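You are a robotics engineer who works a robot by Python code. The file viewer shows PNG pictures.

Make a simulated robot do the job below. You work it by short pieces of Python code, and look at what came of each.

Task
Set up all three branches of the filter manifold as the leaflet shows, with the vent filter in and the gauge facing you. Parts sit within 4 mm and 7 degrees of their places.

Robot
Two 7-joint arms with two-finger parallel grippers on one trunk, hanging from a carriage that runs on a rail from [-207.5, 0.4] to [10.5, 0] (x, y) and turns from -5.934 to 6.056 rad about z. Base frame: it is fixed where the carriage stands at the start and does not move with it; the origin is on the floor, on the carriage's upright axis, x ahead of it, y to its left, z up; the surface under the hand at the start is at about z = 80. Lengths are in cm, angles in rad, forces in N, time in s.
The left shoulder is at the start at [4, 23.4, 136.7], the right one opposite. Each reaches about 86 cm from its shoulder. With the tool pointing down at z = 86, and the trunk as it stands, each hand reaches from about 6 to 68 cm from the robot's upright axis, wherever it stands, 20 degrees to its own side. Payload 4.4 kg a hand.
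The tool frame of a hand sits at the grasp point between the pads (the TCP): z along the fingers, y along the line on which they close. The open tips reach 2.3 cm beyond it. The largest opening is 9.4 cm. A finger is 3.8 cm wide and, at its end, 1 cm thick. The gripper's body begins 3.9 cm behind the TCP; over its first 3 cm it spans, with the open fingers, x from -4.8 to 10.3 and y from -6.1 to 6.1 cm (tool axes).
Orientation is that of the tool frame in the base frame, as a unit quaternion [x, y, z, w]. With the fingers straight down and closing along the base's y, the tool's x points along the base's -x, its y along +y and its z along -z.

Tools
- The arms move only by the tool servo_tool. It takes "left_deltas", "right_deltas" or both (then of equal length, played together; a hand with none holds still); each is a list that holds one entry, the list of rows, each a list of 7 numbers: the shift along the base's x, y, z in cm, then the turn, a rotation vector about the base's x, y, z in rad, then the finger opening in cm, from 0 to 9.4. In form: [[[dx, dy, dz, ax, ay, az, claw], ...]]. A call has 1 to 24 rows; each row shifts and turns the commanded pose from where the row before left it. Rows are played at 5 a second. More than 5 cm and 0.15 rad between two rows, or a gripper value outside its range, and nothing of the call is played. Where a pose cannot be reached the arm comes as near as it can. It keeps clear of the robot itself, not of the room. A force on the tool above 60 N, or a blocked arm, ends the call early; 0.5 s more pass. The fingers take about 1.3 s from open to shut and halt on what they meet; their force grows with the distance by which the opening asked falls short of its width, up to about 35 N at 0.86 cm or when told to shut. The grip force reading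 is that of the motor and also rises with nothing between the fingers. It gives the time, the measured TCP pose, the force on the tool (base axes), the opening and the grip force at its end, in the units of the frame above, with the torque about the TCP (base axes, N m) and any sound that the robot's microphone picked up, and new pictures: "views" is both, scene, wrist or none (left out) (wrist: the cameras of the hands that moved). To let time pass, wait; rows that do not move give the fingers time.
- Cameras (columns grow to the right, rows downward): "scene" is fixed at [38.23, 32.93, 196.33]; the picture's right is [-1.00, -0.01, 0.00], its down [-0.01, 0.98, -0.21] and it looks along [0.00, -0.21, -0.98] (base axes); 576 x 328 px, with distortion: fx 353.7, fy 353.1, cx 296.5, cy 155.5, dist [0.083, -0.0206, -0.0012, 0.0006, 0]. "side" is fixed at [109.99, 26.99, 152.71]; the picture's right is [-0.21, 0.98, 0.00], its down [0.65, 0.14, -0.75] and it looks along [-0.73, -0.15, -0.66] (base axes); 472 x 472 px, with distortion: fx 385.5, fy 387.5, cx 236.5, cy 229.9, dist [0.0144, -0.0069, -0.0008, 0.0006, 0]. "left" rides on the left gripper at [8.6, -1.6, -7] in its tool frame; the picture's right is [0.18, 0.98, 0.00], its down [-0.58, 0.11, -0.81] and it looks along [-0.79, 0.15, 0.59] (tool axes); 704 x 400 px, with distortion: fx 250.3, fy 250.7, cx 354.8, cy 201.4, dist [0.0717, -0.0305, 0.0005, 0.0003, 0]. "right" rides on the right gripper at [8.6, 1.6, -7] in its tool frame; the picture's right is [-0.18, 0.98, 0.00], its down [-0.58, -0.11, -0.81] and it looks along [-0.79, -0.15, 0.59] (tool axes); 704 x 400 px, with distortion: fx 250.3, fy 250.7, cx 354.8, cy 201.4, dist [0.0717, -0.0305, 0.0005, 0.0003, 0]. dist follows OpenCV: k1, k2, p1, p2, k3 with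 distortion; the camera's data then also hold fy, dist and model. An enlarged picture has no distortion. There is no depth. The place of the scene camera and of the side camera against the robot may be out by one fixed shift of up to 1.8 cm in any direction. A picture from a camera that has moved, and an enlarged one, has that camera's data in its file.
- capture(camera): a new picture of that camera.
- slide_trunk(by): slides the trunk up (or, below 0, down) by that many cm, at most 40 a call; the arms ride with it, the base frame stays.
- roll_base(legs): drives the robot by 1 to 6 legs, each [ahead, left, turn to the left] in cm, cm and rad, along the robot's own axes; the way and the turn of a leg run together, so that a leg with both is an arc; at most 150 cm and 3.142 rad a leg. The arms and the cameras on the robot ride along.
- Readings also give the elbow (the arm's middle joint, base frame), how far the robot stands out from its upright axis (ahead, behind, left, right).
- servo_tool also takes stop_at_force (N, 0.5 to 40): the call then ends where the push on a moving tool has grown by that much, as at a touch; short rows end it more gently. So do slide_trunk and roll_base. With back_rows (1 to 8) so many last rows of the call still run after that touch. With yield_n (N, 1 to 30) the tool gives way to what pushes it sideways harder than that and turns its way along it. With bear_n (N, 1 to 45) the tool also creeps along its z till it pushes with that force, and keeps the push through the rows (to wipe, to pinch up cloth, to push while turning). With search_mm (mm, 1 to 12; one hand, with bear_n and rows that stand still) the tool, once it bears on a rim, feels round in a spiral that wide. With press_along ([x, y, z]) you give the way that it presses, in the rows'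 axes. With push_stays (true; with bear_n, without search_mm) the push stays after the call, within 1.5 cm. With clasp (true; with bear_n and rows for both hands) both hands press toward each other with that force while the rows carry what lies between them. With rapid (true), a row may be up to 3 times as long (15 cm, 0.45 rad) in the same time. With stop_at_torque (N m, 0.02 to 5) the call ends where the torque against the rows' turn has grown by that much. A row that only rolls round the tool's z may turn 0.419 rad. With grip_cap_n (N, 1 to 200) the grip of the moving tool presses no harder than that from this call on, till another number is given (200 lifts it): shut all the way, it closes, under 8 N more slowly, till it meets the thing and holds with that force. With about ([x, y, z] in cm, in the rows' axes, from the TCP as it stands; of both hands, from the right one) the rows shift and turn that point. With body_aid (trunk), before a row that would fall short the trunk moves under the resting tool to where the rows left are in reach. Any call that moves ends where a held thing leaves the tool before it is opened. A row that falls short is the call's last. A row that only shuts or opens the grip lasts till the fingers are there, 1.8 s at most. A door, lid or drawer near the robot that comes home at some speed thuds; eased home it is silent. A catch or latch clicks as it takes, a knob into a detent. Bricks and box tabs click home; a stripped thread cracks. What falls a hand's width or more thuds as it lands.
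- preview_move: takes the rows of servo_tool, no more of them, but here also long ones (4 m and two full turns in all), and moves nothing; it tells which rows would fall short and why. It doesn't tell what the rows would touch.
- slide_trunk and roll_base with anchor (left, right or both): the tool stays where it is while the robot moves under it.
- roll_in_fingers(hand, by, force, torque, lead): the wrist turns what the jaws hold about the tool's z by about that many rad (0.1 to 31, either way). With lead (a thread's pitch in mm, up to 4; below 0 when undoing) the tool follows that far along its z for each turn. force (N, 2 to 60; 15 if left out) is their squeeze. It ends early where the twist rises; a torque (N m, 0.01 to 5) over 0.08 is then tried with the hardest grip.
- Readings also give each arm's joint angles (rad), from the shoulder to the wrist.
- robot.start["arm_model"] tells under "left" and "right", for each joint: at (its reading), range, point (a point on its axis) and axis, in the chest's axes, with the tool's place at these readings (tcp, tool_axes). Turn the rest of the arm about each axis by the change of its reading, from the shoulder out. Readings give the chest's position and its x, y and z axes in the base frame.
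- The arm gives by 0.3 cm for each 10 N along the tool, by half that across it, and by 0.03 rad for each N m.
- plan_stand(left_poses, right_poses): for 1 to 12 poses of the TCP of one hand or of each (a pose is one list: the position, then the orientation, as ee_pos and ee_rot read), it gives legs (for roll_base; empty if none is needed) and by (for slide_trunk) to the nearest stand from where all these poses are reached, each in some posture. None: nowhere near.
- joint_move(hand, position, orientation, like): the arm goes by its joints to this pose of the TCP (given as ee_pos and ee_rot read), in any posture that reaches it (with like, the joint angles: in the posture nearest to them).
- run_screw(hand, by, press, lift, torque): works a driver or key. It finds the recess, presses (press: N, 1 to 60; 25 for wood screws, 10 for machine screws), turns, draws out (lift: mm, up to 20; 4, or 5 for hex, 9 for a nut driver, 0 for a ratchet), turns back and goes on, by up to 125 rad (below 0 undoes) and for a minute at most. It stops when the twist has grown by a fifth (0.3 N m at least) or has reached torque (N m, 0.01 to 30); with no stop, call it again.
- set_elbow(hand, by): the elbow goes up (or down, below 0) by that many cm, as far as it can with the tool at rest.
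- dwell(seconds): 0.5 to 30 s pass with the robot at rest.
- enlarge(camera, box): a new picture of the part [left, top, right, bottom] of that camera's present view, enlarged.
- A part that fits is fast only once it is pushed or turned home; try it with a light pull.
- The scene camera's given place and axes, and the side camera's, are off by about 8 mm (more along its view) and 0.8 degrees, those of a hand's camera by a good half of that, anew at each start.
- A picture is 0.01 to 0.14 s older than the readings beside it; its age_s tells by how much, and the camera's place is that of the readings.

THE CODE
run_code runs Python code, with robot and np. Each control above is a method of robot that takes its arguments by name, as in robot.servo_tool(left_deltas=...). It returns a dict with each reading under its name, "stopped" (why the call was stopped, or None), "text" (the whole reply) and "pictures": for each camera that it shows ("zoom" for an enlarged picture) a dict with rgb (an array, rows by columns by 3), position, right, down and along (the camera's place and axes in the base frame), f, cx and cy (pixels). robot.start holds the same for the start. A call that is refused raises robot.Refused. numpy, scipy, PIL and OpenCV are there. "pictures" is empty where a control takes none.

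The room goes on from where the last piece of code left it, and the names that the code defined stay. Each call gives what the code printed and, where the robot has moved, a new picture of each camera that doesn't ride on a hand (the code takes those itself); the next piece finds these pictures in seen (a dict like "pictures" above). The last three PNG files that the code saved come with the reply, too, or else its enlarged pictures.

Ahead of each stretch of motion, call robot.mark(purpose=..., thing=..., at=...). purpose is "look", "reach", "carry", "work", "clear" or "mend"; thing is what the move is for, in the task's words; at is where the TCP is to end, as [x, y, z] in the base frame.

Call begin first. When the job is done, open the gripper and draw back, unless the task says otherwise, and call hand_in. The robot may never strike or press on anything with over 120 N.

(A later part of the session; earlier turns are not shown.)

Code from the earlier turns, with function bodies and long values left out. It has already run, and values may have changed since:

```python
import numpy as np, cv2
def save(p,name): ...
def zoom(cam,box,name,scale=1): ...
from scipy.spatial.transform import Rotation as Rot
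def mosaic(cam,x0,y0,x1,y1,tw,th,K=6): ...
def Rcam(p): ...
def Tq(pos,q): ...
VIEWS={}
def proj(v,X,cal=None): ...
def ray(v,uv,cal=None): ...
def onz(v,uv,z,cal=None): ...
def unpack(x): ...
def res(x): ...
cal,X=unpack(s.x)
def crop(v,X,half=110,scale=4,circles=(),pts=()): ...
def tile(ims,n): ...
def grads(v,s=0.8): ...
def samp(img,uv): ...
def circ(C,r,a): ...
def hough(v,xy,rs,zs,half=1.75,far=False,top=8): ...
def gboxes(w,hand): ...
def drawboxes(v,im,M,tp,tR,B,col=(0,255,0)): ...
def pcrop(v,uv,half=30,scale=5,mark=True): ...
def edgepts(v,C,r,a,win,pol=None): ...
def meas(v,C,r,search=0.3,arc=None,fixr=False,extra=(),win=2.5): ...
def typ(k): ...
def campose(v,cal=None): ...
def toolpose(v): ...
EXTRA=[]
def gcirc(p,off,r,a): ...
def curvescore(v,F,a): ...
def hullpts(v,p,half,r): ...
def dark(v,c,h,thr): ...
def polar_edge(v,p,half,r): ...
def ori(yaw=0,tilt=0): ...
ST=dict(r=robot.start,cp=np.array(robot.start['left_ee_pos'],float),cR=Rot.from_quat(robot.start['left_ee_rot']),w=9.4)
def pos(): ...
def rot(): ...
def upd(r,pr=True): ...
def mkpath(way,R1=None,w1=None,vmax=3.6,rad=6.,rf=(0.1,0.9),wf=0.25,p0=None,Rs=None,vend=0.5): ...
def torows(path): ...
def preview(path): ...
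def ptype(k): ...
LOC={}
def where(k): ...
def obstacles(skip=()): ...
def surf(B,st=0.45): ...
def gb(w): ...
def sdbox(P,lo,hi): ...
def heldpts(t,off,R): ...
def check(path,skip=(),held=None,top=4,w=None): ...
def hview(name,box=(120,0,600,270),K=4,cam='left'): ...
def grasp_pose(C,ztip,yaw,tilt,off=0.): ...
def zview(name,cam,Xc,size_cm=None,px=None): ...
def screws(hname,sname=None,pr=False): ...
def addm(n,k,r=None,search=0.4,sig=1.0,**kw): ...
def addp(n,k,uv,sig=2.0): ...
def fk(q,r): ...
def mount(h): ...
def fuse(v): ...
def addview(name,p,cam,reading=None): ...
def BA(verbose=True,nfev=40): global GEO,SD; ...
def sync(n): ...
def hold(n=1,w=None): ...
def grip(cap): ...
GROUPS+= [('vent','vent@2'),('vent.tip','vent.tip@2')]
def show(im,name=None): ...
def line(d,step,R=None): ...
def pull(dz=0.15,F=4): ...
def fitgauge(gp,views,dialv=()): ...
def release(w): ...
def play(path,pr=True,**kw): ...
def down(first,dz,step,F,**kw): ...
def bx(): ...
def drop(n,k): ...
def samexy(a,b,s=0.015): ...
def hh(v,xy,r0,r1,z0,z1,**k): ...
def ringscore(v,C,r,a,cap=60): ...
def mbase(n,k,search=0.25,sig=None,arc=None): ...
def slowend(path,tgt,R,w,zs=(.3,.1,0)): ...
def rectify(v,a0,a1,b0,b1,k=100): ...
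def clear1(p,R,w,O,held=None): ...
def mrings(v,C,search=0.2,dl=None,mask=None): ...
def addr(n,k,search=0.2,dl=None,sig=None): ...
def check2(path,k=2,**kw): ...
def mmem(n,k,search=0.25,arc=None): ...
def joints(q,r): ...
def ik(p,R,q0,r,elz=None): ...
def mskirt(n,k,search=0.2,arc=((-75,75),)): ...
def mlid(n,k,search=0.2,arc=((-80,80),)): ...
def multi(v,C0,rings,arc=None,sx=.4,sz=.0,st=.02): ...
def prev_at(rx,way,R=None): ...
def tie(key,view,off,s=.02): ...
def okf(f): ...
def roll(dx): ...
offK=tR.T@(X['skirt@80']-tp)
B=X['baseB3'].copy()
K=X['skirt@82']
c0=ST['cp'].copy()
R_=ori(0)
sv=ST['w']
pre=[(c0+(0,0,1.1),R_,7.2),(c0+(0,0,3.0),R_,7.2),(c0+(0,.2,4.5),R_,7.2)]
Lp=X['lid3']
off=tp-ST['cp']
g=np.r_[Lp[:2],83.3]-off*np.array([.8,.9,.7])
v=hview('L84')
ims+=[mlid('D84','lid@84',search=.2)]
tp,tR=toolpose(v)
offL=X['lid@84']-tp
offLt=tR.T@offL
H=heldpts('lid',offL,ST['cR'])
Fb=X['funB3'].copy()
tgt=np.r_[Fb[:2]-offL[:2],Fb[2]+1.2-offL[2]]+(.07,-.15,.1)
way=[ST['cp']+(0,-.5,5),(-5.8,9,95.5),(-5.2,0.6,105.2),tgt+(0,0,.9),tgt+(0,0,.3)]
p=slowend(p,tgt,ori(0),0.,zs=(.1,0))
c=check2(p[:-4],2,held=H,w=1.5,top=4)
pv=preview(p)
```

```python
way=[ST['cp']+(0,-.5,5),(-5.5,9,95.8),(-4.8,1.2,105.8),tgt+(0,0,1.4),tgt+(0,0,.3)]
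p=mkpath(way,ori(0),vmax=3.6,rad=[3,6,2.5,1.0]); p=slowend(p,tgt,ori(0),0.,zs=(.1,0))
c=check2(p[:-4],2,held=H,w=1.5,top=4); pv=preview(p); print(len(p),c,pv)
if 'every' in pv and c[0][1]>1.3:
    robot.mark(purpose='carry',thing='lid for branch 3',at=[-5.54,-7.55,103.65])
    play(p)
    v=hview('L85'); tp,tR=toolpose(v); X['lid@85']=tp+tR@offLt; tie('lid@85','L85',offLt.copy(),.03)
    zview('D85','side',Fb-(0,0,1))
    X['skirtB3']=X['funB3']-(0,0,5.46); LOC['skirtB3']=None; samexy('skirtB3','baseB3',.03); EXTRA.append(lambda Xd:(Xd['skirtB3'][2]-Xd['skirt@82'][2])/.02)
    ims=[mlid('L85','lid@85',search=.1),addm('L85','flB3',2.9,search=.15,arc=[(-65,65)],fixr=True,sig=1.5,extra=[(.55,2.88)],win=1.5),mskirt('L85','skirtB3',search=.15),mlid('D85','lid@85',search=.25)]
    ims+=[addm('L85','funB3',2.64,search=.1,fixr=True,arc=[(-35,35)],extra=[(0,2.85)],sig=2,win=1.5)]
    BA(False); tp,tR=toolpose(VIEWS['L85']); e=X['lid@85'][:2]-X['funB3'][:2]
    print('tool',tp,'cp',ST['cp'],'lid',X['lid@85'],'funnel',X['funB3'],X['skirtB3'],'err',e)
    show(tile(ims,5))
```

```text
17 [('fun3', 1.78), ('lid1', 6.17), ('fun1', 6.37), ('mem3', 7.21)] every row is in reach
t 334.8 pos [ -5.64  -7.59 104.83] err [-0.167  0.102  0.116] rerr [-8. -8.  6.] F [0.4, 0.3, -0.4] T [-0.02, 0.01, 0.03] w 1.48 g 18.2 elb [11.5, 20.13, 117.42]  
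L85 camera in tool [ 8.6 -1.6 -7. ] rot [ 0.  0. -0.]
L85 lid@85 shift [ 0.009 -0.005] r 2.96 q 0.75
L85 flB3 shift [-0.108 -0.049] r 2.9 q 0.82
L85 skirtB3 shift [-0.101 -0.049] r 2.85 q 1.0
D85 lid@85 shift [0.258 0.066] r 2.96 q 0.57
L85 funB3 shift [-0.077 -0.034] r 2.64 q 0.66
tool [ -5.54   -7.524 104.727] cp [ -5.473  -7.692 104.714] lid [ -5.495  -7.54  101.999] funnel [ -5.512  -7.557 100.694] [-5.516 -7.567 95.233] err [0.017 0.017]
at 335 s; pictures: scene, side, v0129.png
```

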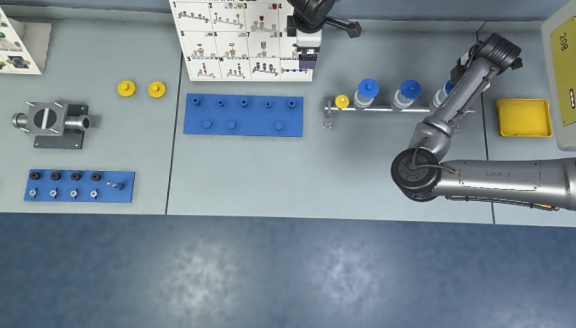

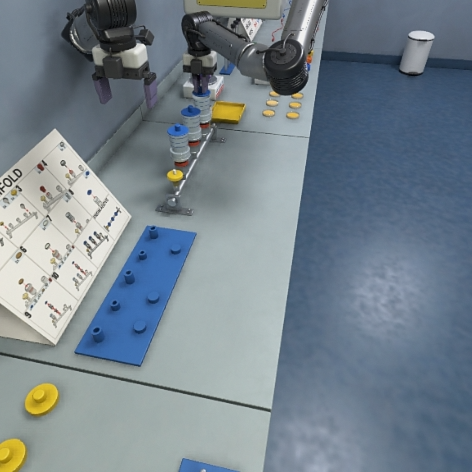

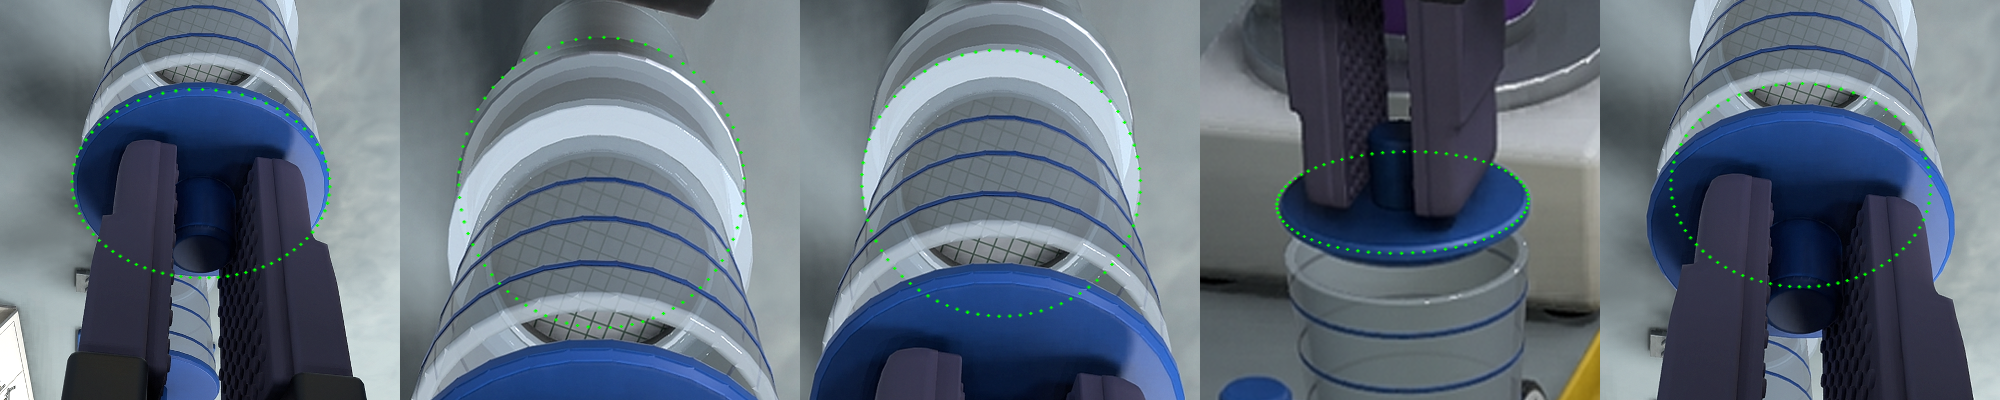

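```python
robot.mark(purpose='work',thing='lid onto the funnel of branch 3',at=[-5.54,-7.55,103.65])
r=down(ST['cp']+(-.01,-.01,-.35),1.2,.12,5)
v=hview('L86'); tp,tR=toolpose(v); X['lid@86']=tp+tR@offLt; tie('lid@86','L86',offLt.copy(),.04)
zview('D86','side',Fb-(0,0,1))
ims=[mlid('L86','lid@86',search=.1),addm('L86','flB3',2.9,search=.15,arc=[(-65,65)],fixr=True,sig=1.5,extra=[(.55,2.88)],win=1.5),mskirt('L86','skirtB3',search=.15),mlid('D86','lid@86',search=.25)]
BA(False); print('lid - rim',X['lid@86']-X['funB3'])
show(tile(ims,4))
LOC['lid3']=X['lid@86'].copy()
c0=ST['cp'].copy(); sv=ST['w']; ST['w']=4.4
for way in ([c0+(0,0,4.0),(0,3,107),(10,12,106)],[c0+(0,0,3.6),(0,2,107),(12,12,106)],[c0+(0,0,3.6),(2,2,107),(14,12,105)]):
    p=mkpath(way,ori(0),9.0,vmax=3.8,rad=[1.5,5],wf=.4); print(len(p),check2(p,2,top=3),preview(p))
ST['w']=sv
```

```text
t 337.2 pos [ -5.63  -7.36 103.73] err [-0.147  0.342 -0.001] rerr [-8. -8.  6.] F [-0.2, 0.8, 0.0] T [0.02, -0.02, -0.01] w 1.48 g 17.9 elb [11.32, 20.38, 116.7] STOP stopped in row 9 (left hand): the force on the tool changed by as much as was asked; the commanded pose now li 
L86 camera in tool [ 8.6 -1.6 -7. ] rot [ 0.  0. -0.]
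L86 lid@86 shift [ 0.007 -0.008] r 2.96 q 0.76
L86 flB3 shift [0.007 0.137] r 2.9 q 0.75
L86 skirtB3 shift [0.009 0.144] r 2.85 q 1.0
D86 lid@86 shift [ 0.194 -0.104] r 2.96 q 0.56
lid - rim [-0.018  0.011  0.269]
11 [('lid3', 2.22), ('fun3', 4.08), ('lid1', 4.93)] every row is in reach
11 [('lid3', 2.03), ('fun3', 3.85), ('lid1', 4.5)] every row is in reach
12 [('lid3', 2.01), ('fun3', 3.85), ('lid1', 3.89)] every row is in reach
at 337 s; pictures: scene, side, v0130.png
```

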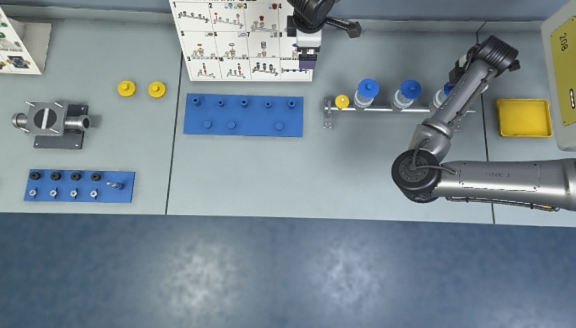

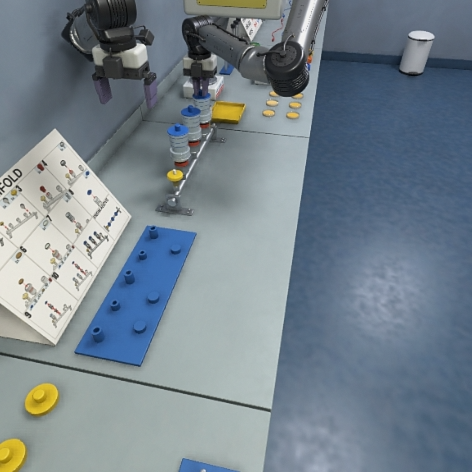

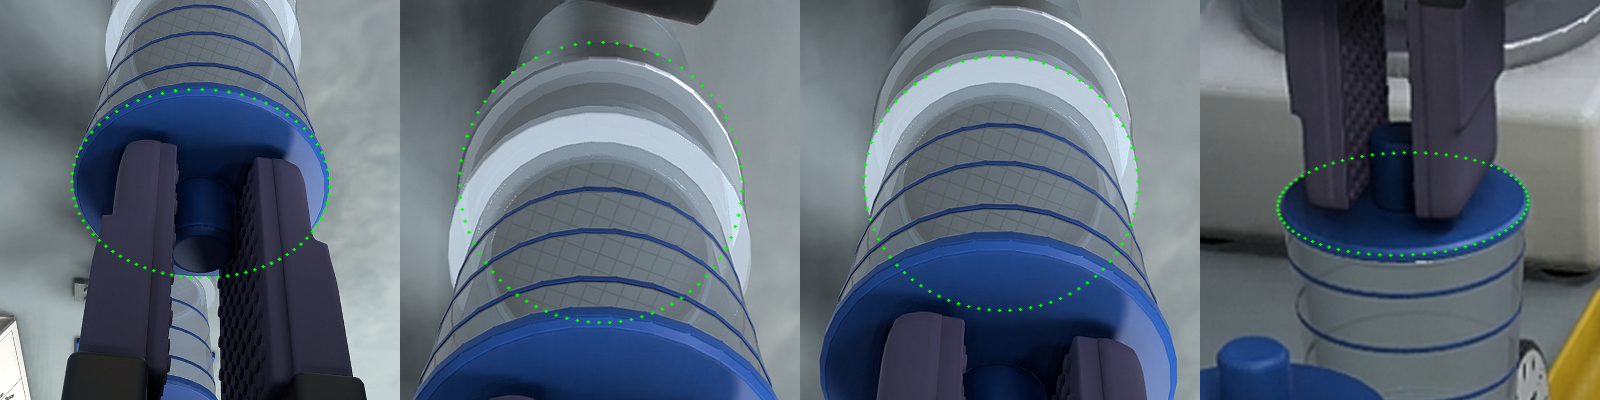

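```python
robot.mark(purpose='clear',thing='lid of branch 3',at=[12.0,15.0,106.0])
release(4.4)
p=mkpath([c0+(0,0,4.0),(0,3,107),(12,15,106)],ori(0),9.0,vmax=3.8,rad=[1.5,5],wf=.4); pv=preview(p); print(pv)
if 'every' in pv: play(p)
ims=[]
for nm,x in(('a',22),('b',6.5),('c',-8)):
    ims.append(zview('SF'+nm,'scene',(x,-7.6,95))['rgb'])
show(tile(ims,3))
ims=[zview('DF'+nm,'side',(x,-7.6,95))['rgb'] for nm,x in(('a',20),('b',4),('c',-8))]
show(tile(ims,3))
v=hview('L87',box=(0,60,400,400)); show(cv2.resize(v['rgb'],None,fx=.6,fy=.6,interpolation=cv2.INTER_AREA))
```

```text
t 337.9 pos [ -5.63  -7.36 103.73] err [-0.147  0.342 -0.001] rerr [-8. -8.  6.] F [0.2, 0.9, 0.1] T [-0.02, -0.02, 0.0] w 4.37 g 0.0 elb [11.32, 20.38, 116.7]  
every row is in reach
t 340.8 pos [ 11.86  15.27 105.84] err [-0.14  0.27 -0.16] rerr [-6. -6.  2.] F [-0.7, 0.6, 0.6] T [0.0, -0.01, 0.02] w 9.03 g 0.0 elb [7.55, 47.33, 127.88]  
L87 camera in tool [ 8.6 -1.6 -7. ] rot [ 0.  0. -0.]
at 341 s; pictures: scene, side, v0131.png, v0132.png, v0133.png
```

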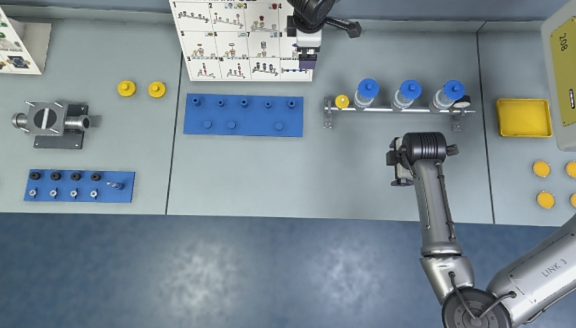

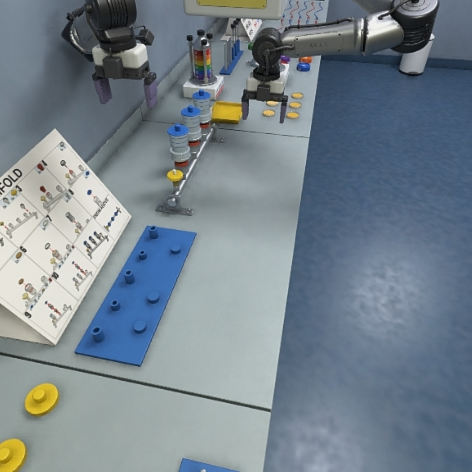

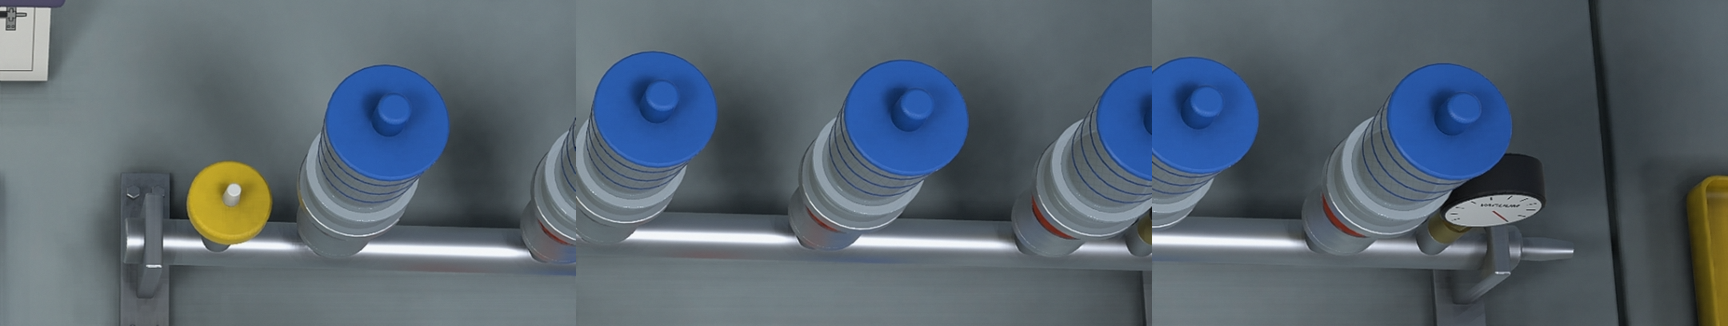

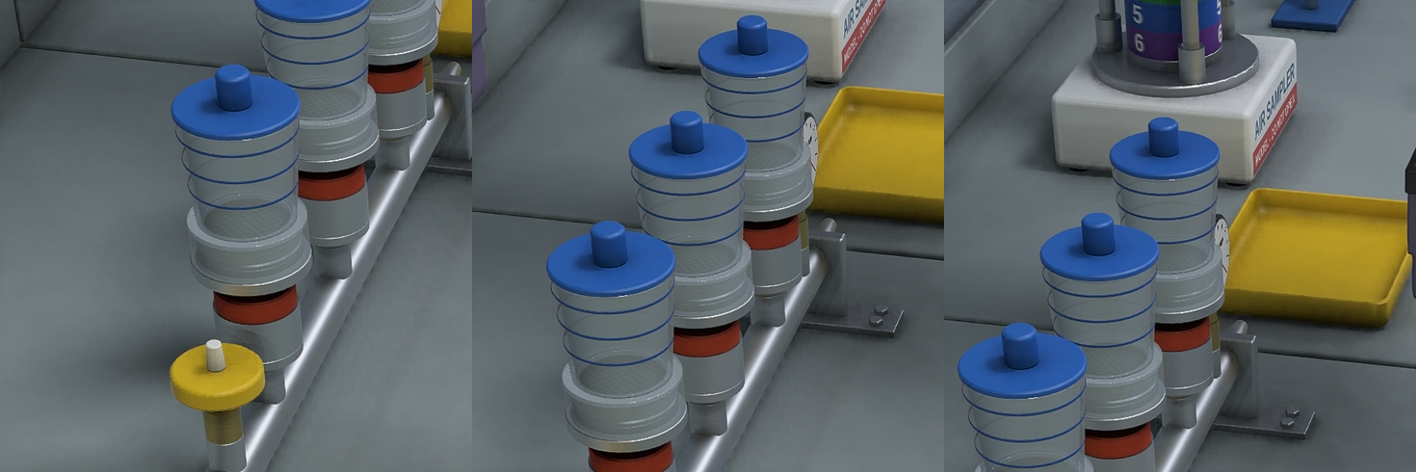

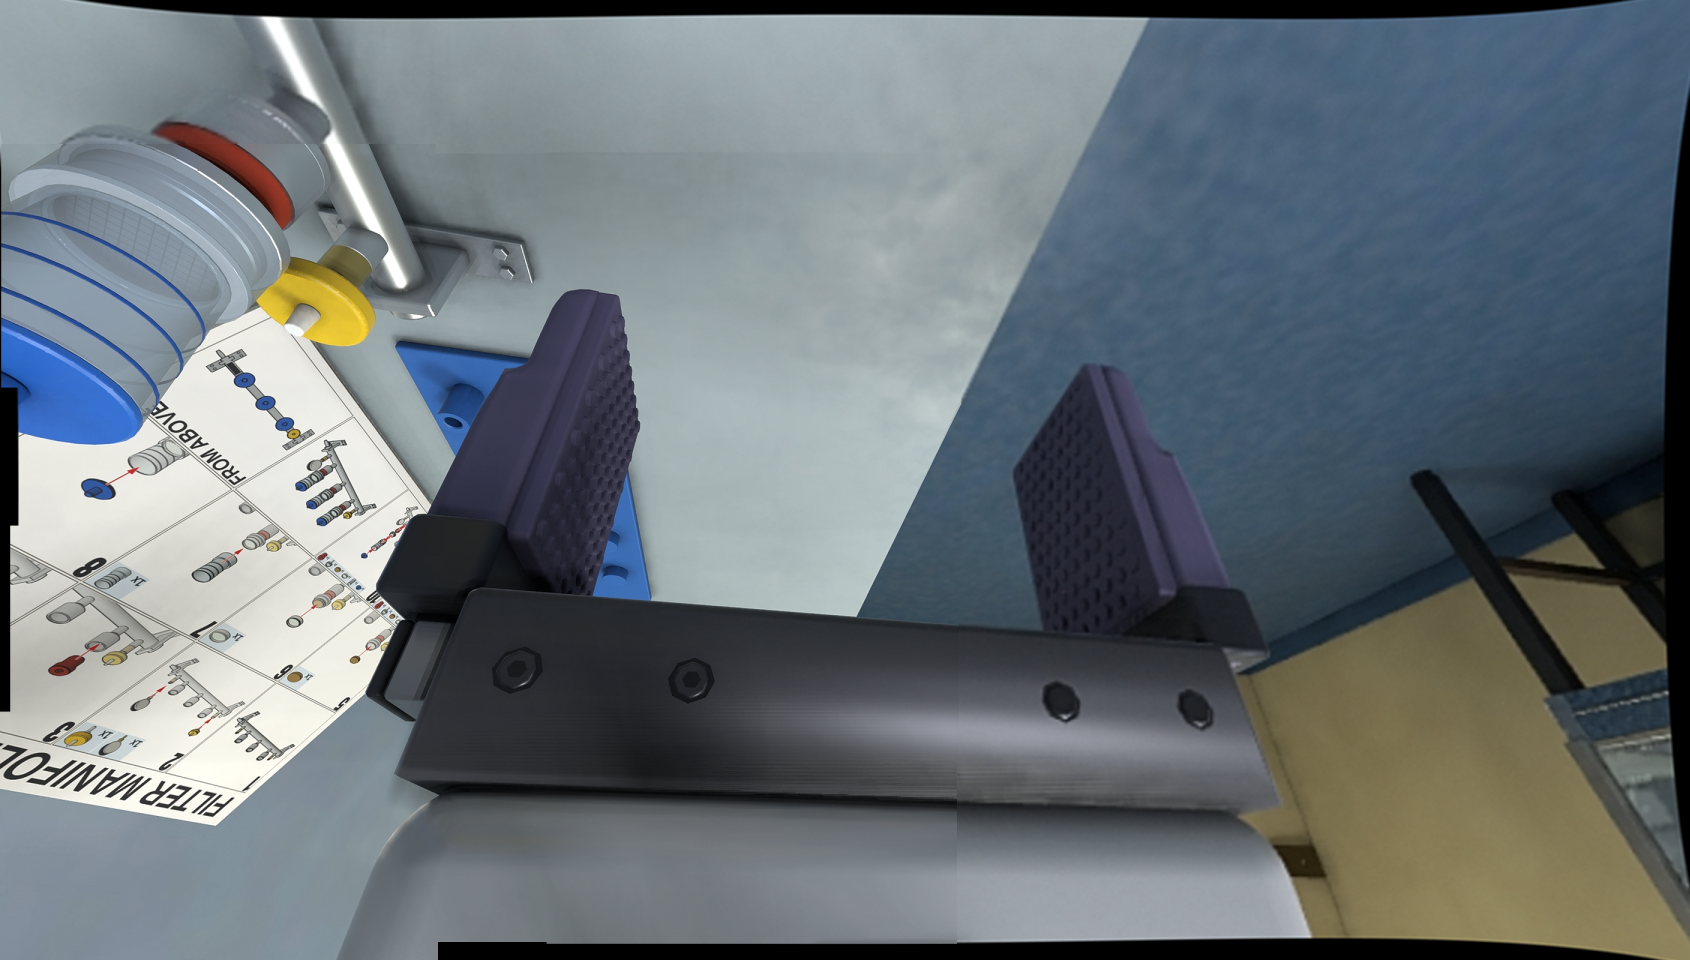

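```python
def tri(views,C0,r,rings):
    out=[]
    for n,arc in views:
        C,_,q=meas(VIEWS[n],C0,r,.15,arc=arc,fixr=True,extra=rings,win=1.5); out.append((n,np.round(C-C0,2)[:2].tolist(),round(q,2)))
    return out
for k,cup,s_,d_ in(('1','cup1.top','SFa','DFa'),('2','cup2.top','SFb','DFb'),('3','cup3.top','SFc','DFc')):
    C0=np.r_[X[cup][:2],100.94]; print('lid',k,C0,tri([(s_,None),(d_,[(-80,80)])],C0,2.96,[]))
vz=zview('SFg','scene',LOC['gauge'],px=(48,27)); G=LOC['gauge']; print(G)
def gim(yaw):
    a=np.linspace(0,6.283,60); Rz=Rot.from_euler('z',yaw,degrees=True)
    P=[G+Rz.apply([2.5*np.cos(t),yy,2.5*np.sin(t)]) for t in a for yy in(1.1,)]+[G+Rz.apply([2.5*np.cos(t),-1.1,2.5*np.sin(t)]) for t in a[:30]]
    c=proj(vz,G); h=int(4.2*vz['f']/np.linalg.norm(vz['P']-G)); sc=250/h
    im=crop(vz,G,h,sc); x0,y0=int(c[0]-h),int(c[1]-h)
    for u in proj(vz,np.array(P)): cv2.circle(im,(int((u[0]-x0)*sc),int((u[1]-y0)*sc)),1,(0,255,0),-1)
    return im
show(tile([gim(-7),gim(0),gim(7)],3))
a=robot.start['pictures']['scene']['rgb']; b=robot.capture(camera='scene')['pictures']['scene']['rgb']
a2=robot.start['pictures']['side']['rgb']; b2=robot.capture(camera='side')['pictures']['side']['rgb']
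show(tile([cv2.resize(np.asarray(i).astype(np.uint8),None,fx=1.6,fy=1.6) for i in(a,b)],2)); show(tile([cv2.resize(np.asarray(i).astype(np.uint8),None,fx=1.8,fy=1.8) for i in(a2,b2)],2))
```

```text
lid 1 [ 18.523  -7.603 100.94 ] [('SFa', [-0.02, -0.0], 0.92), ('DFa', [-0.09, -0.0], 0.88)]
lid 2 [  6.521  -7.594 100.94 ] [('SFb', [0.01, 0.09], 0.89), ('DFb', [-0.07, 0.07], 0.79)]
lid 3 [ -5.479  -7.573 100.94 ] [('SFc', [-0.04, 0.06], 0.88), ('DFc', [-0.11, 0.04], 0.72)]
[-11.469  -7.573  92.4  ]
at 341 s; pictures: v0134.png, v0135.png, v0136.png
```

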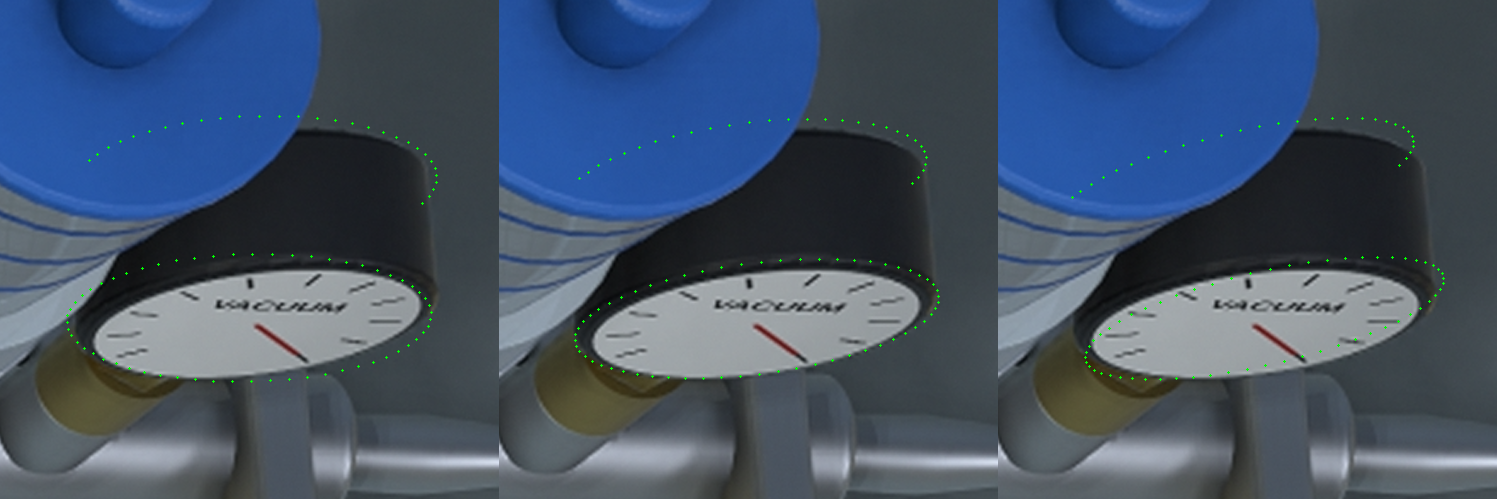

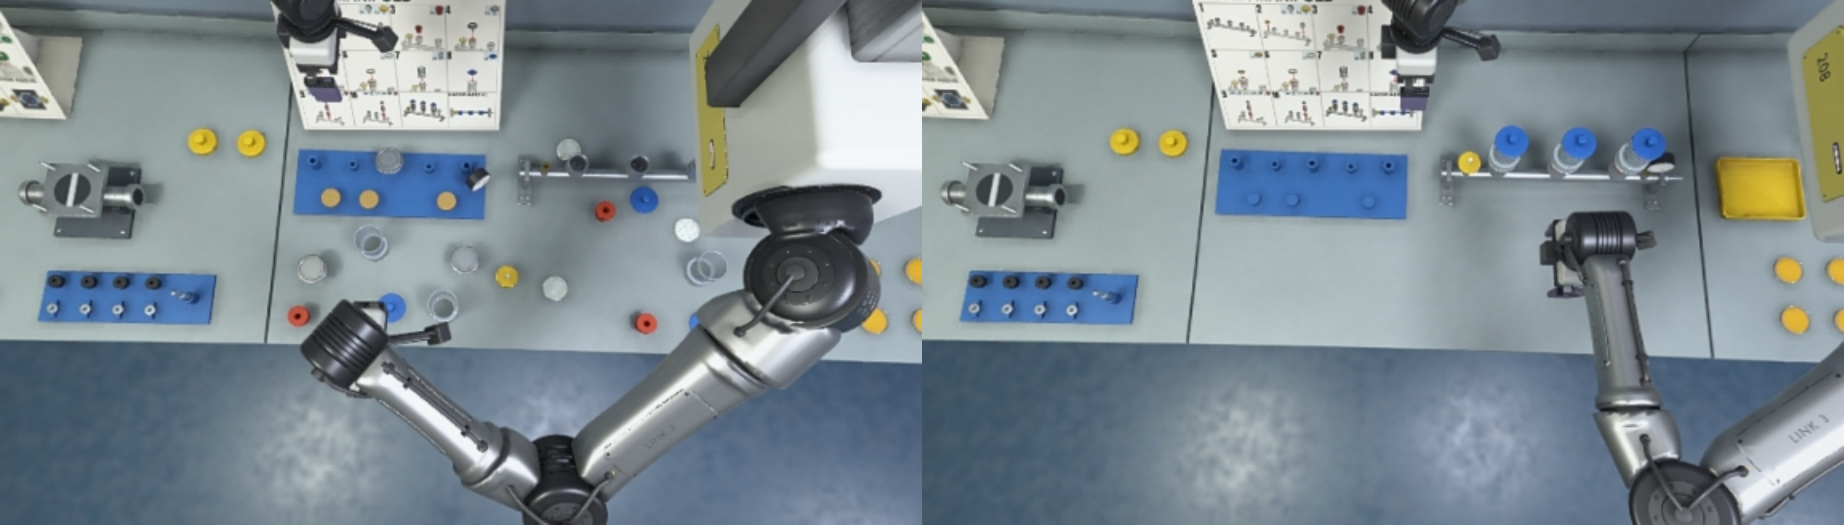

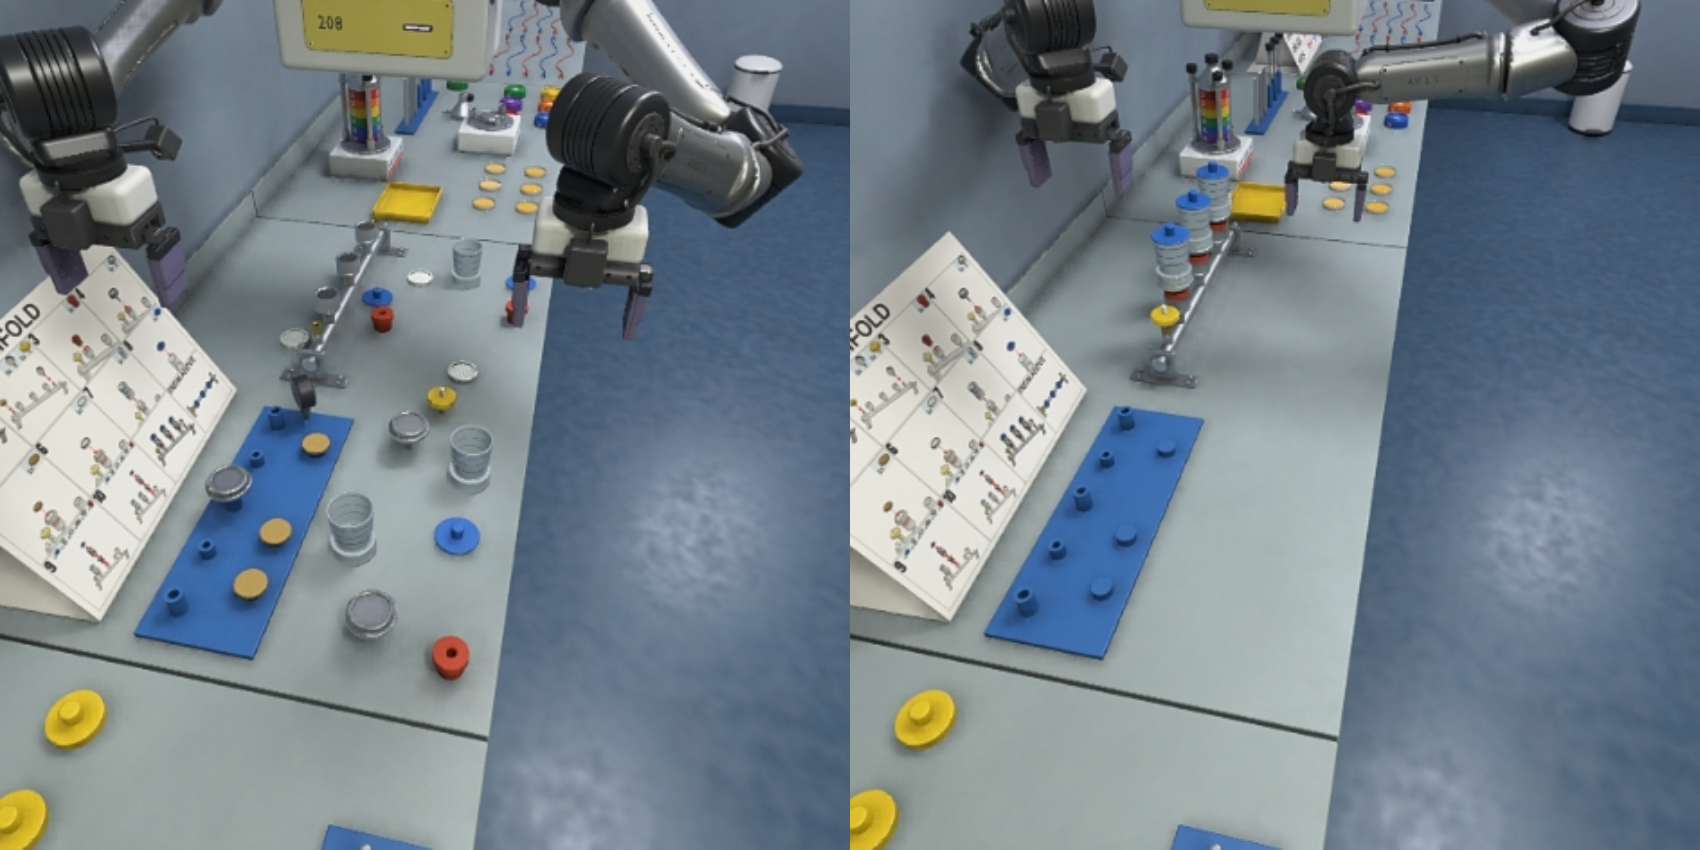

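Request:
hand_in()

```text
Handed in.
```

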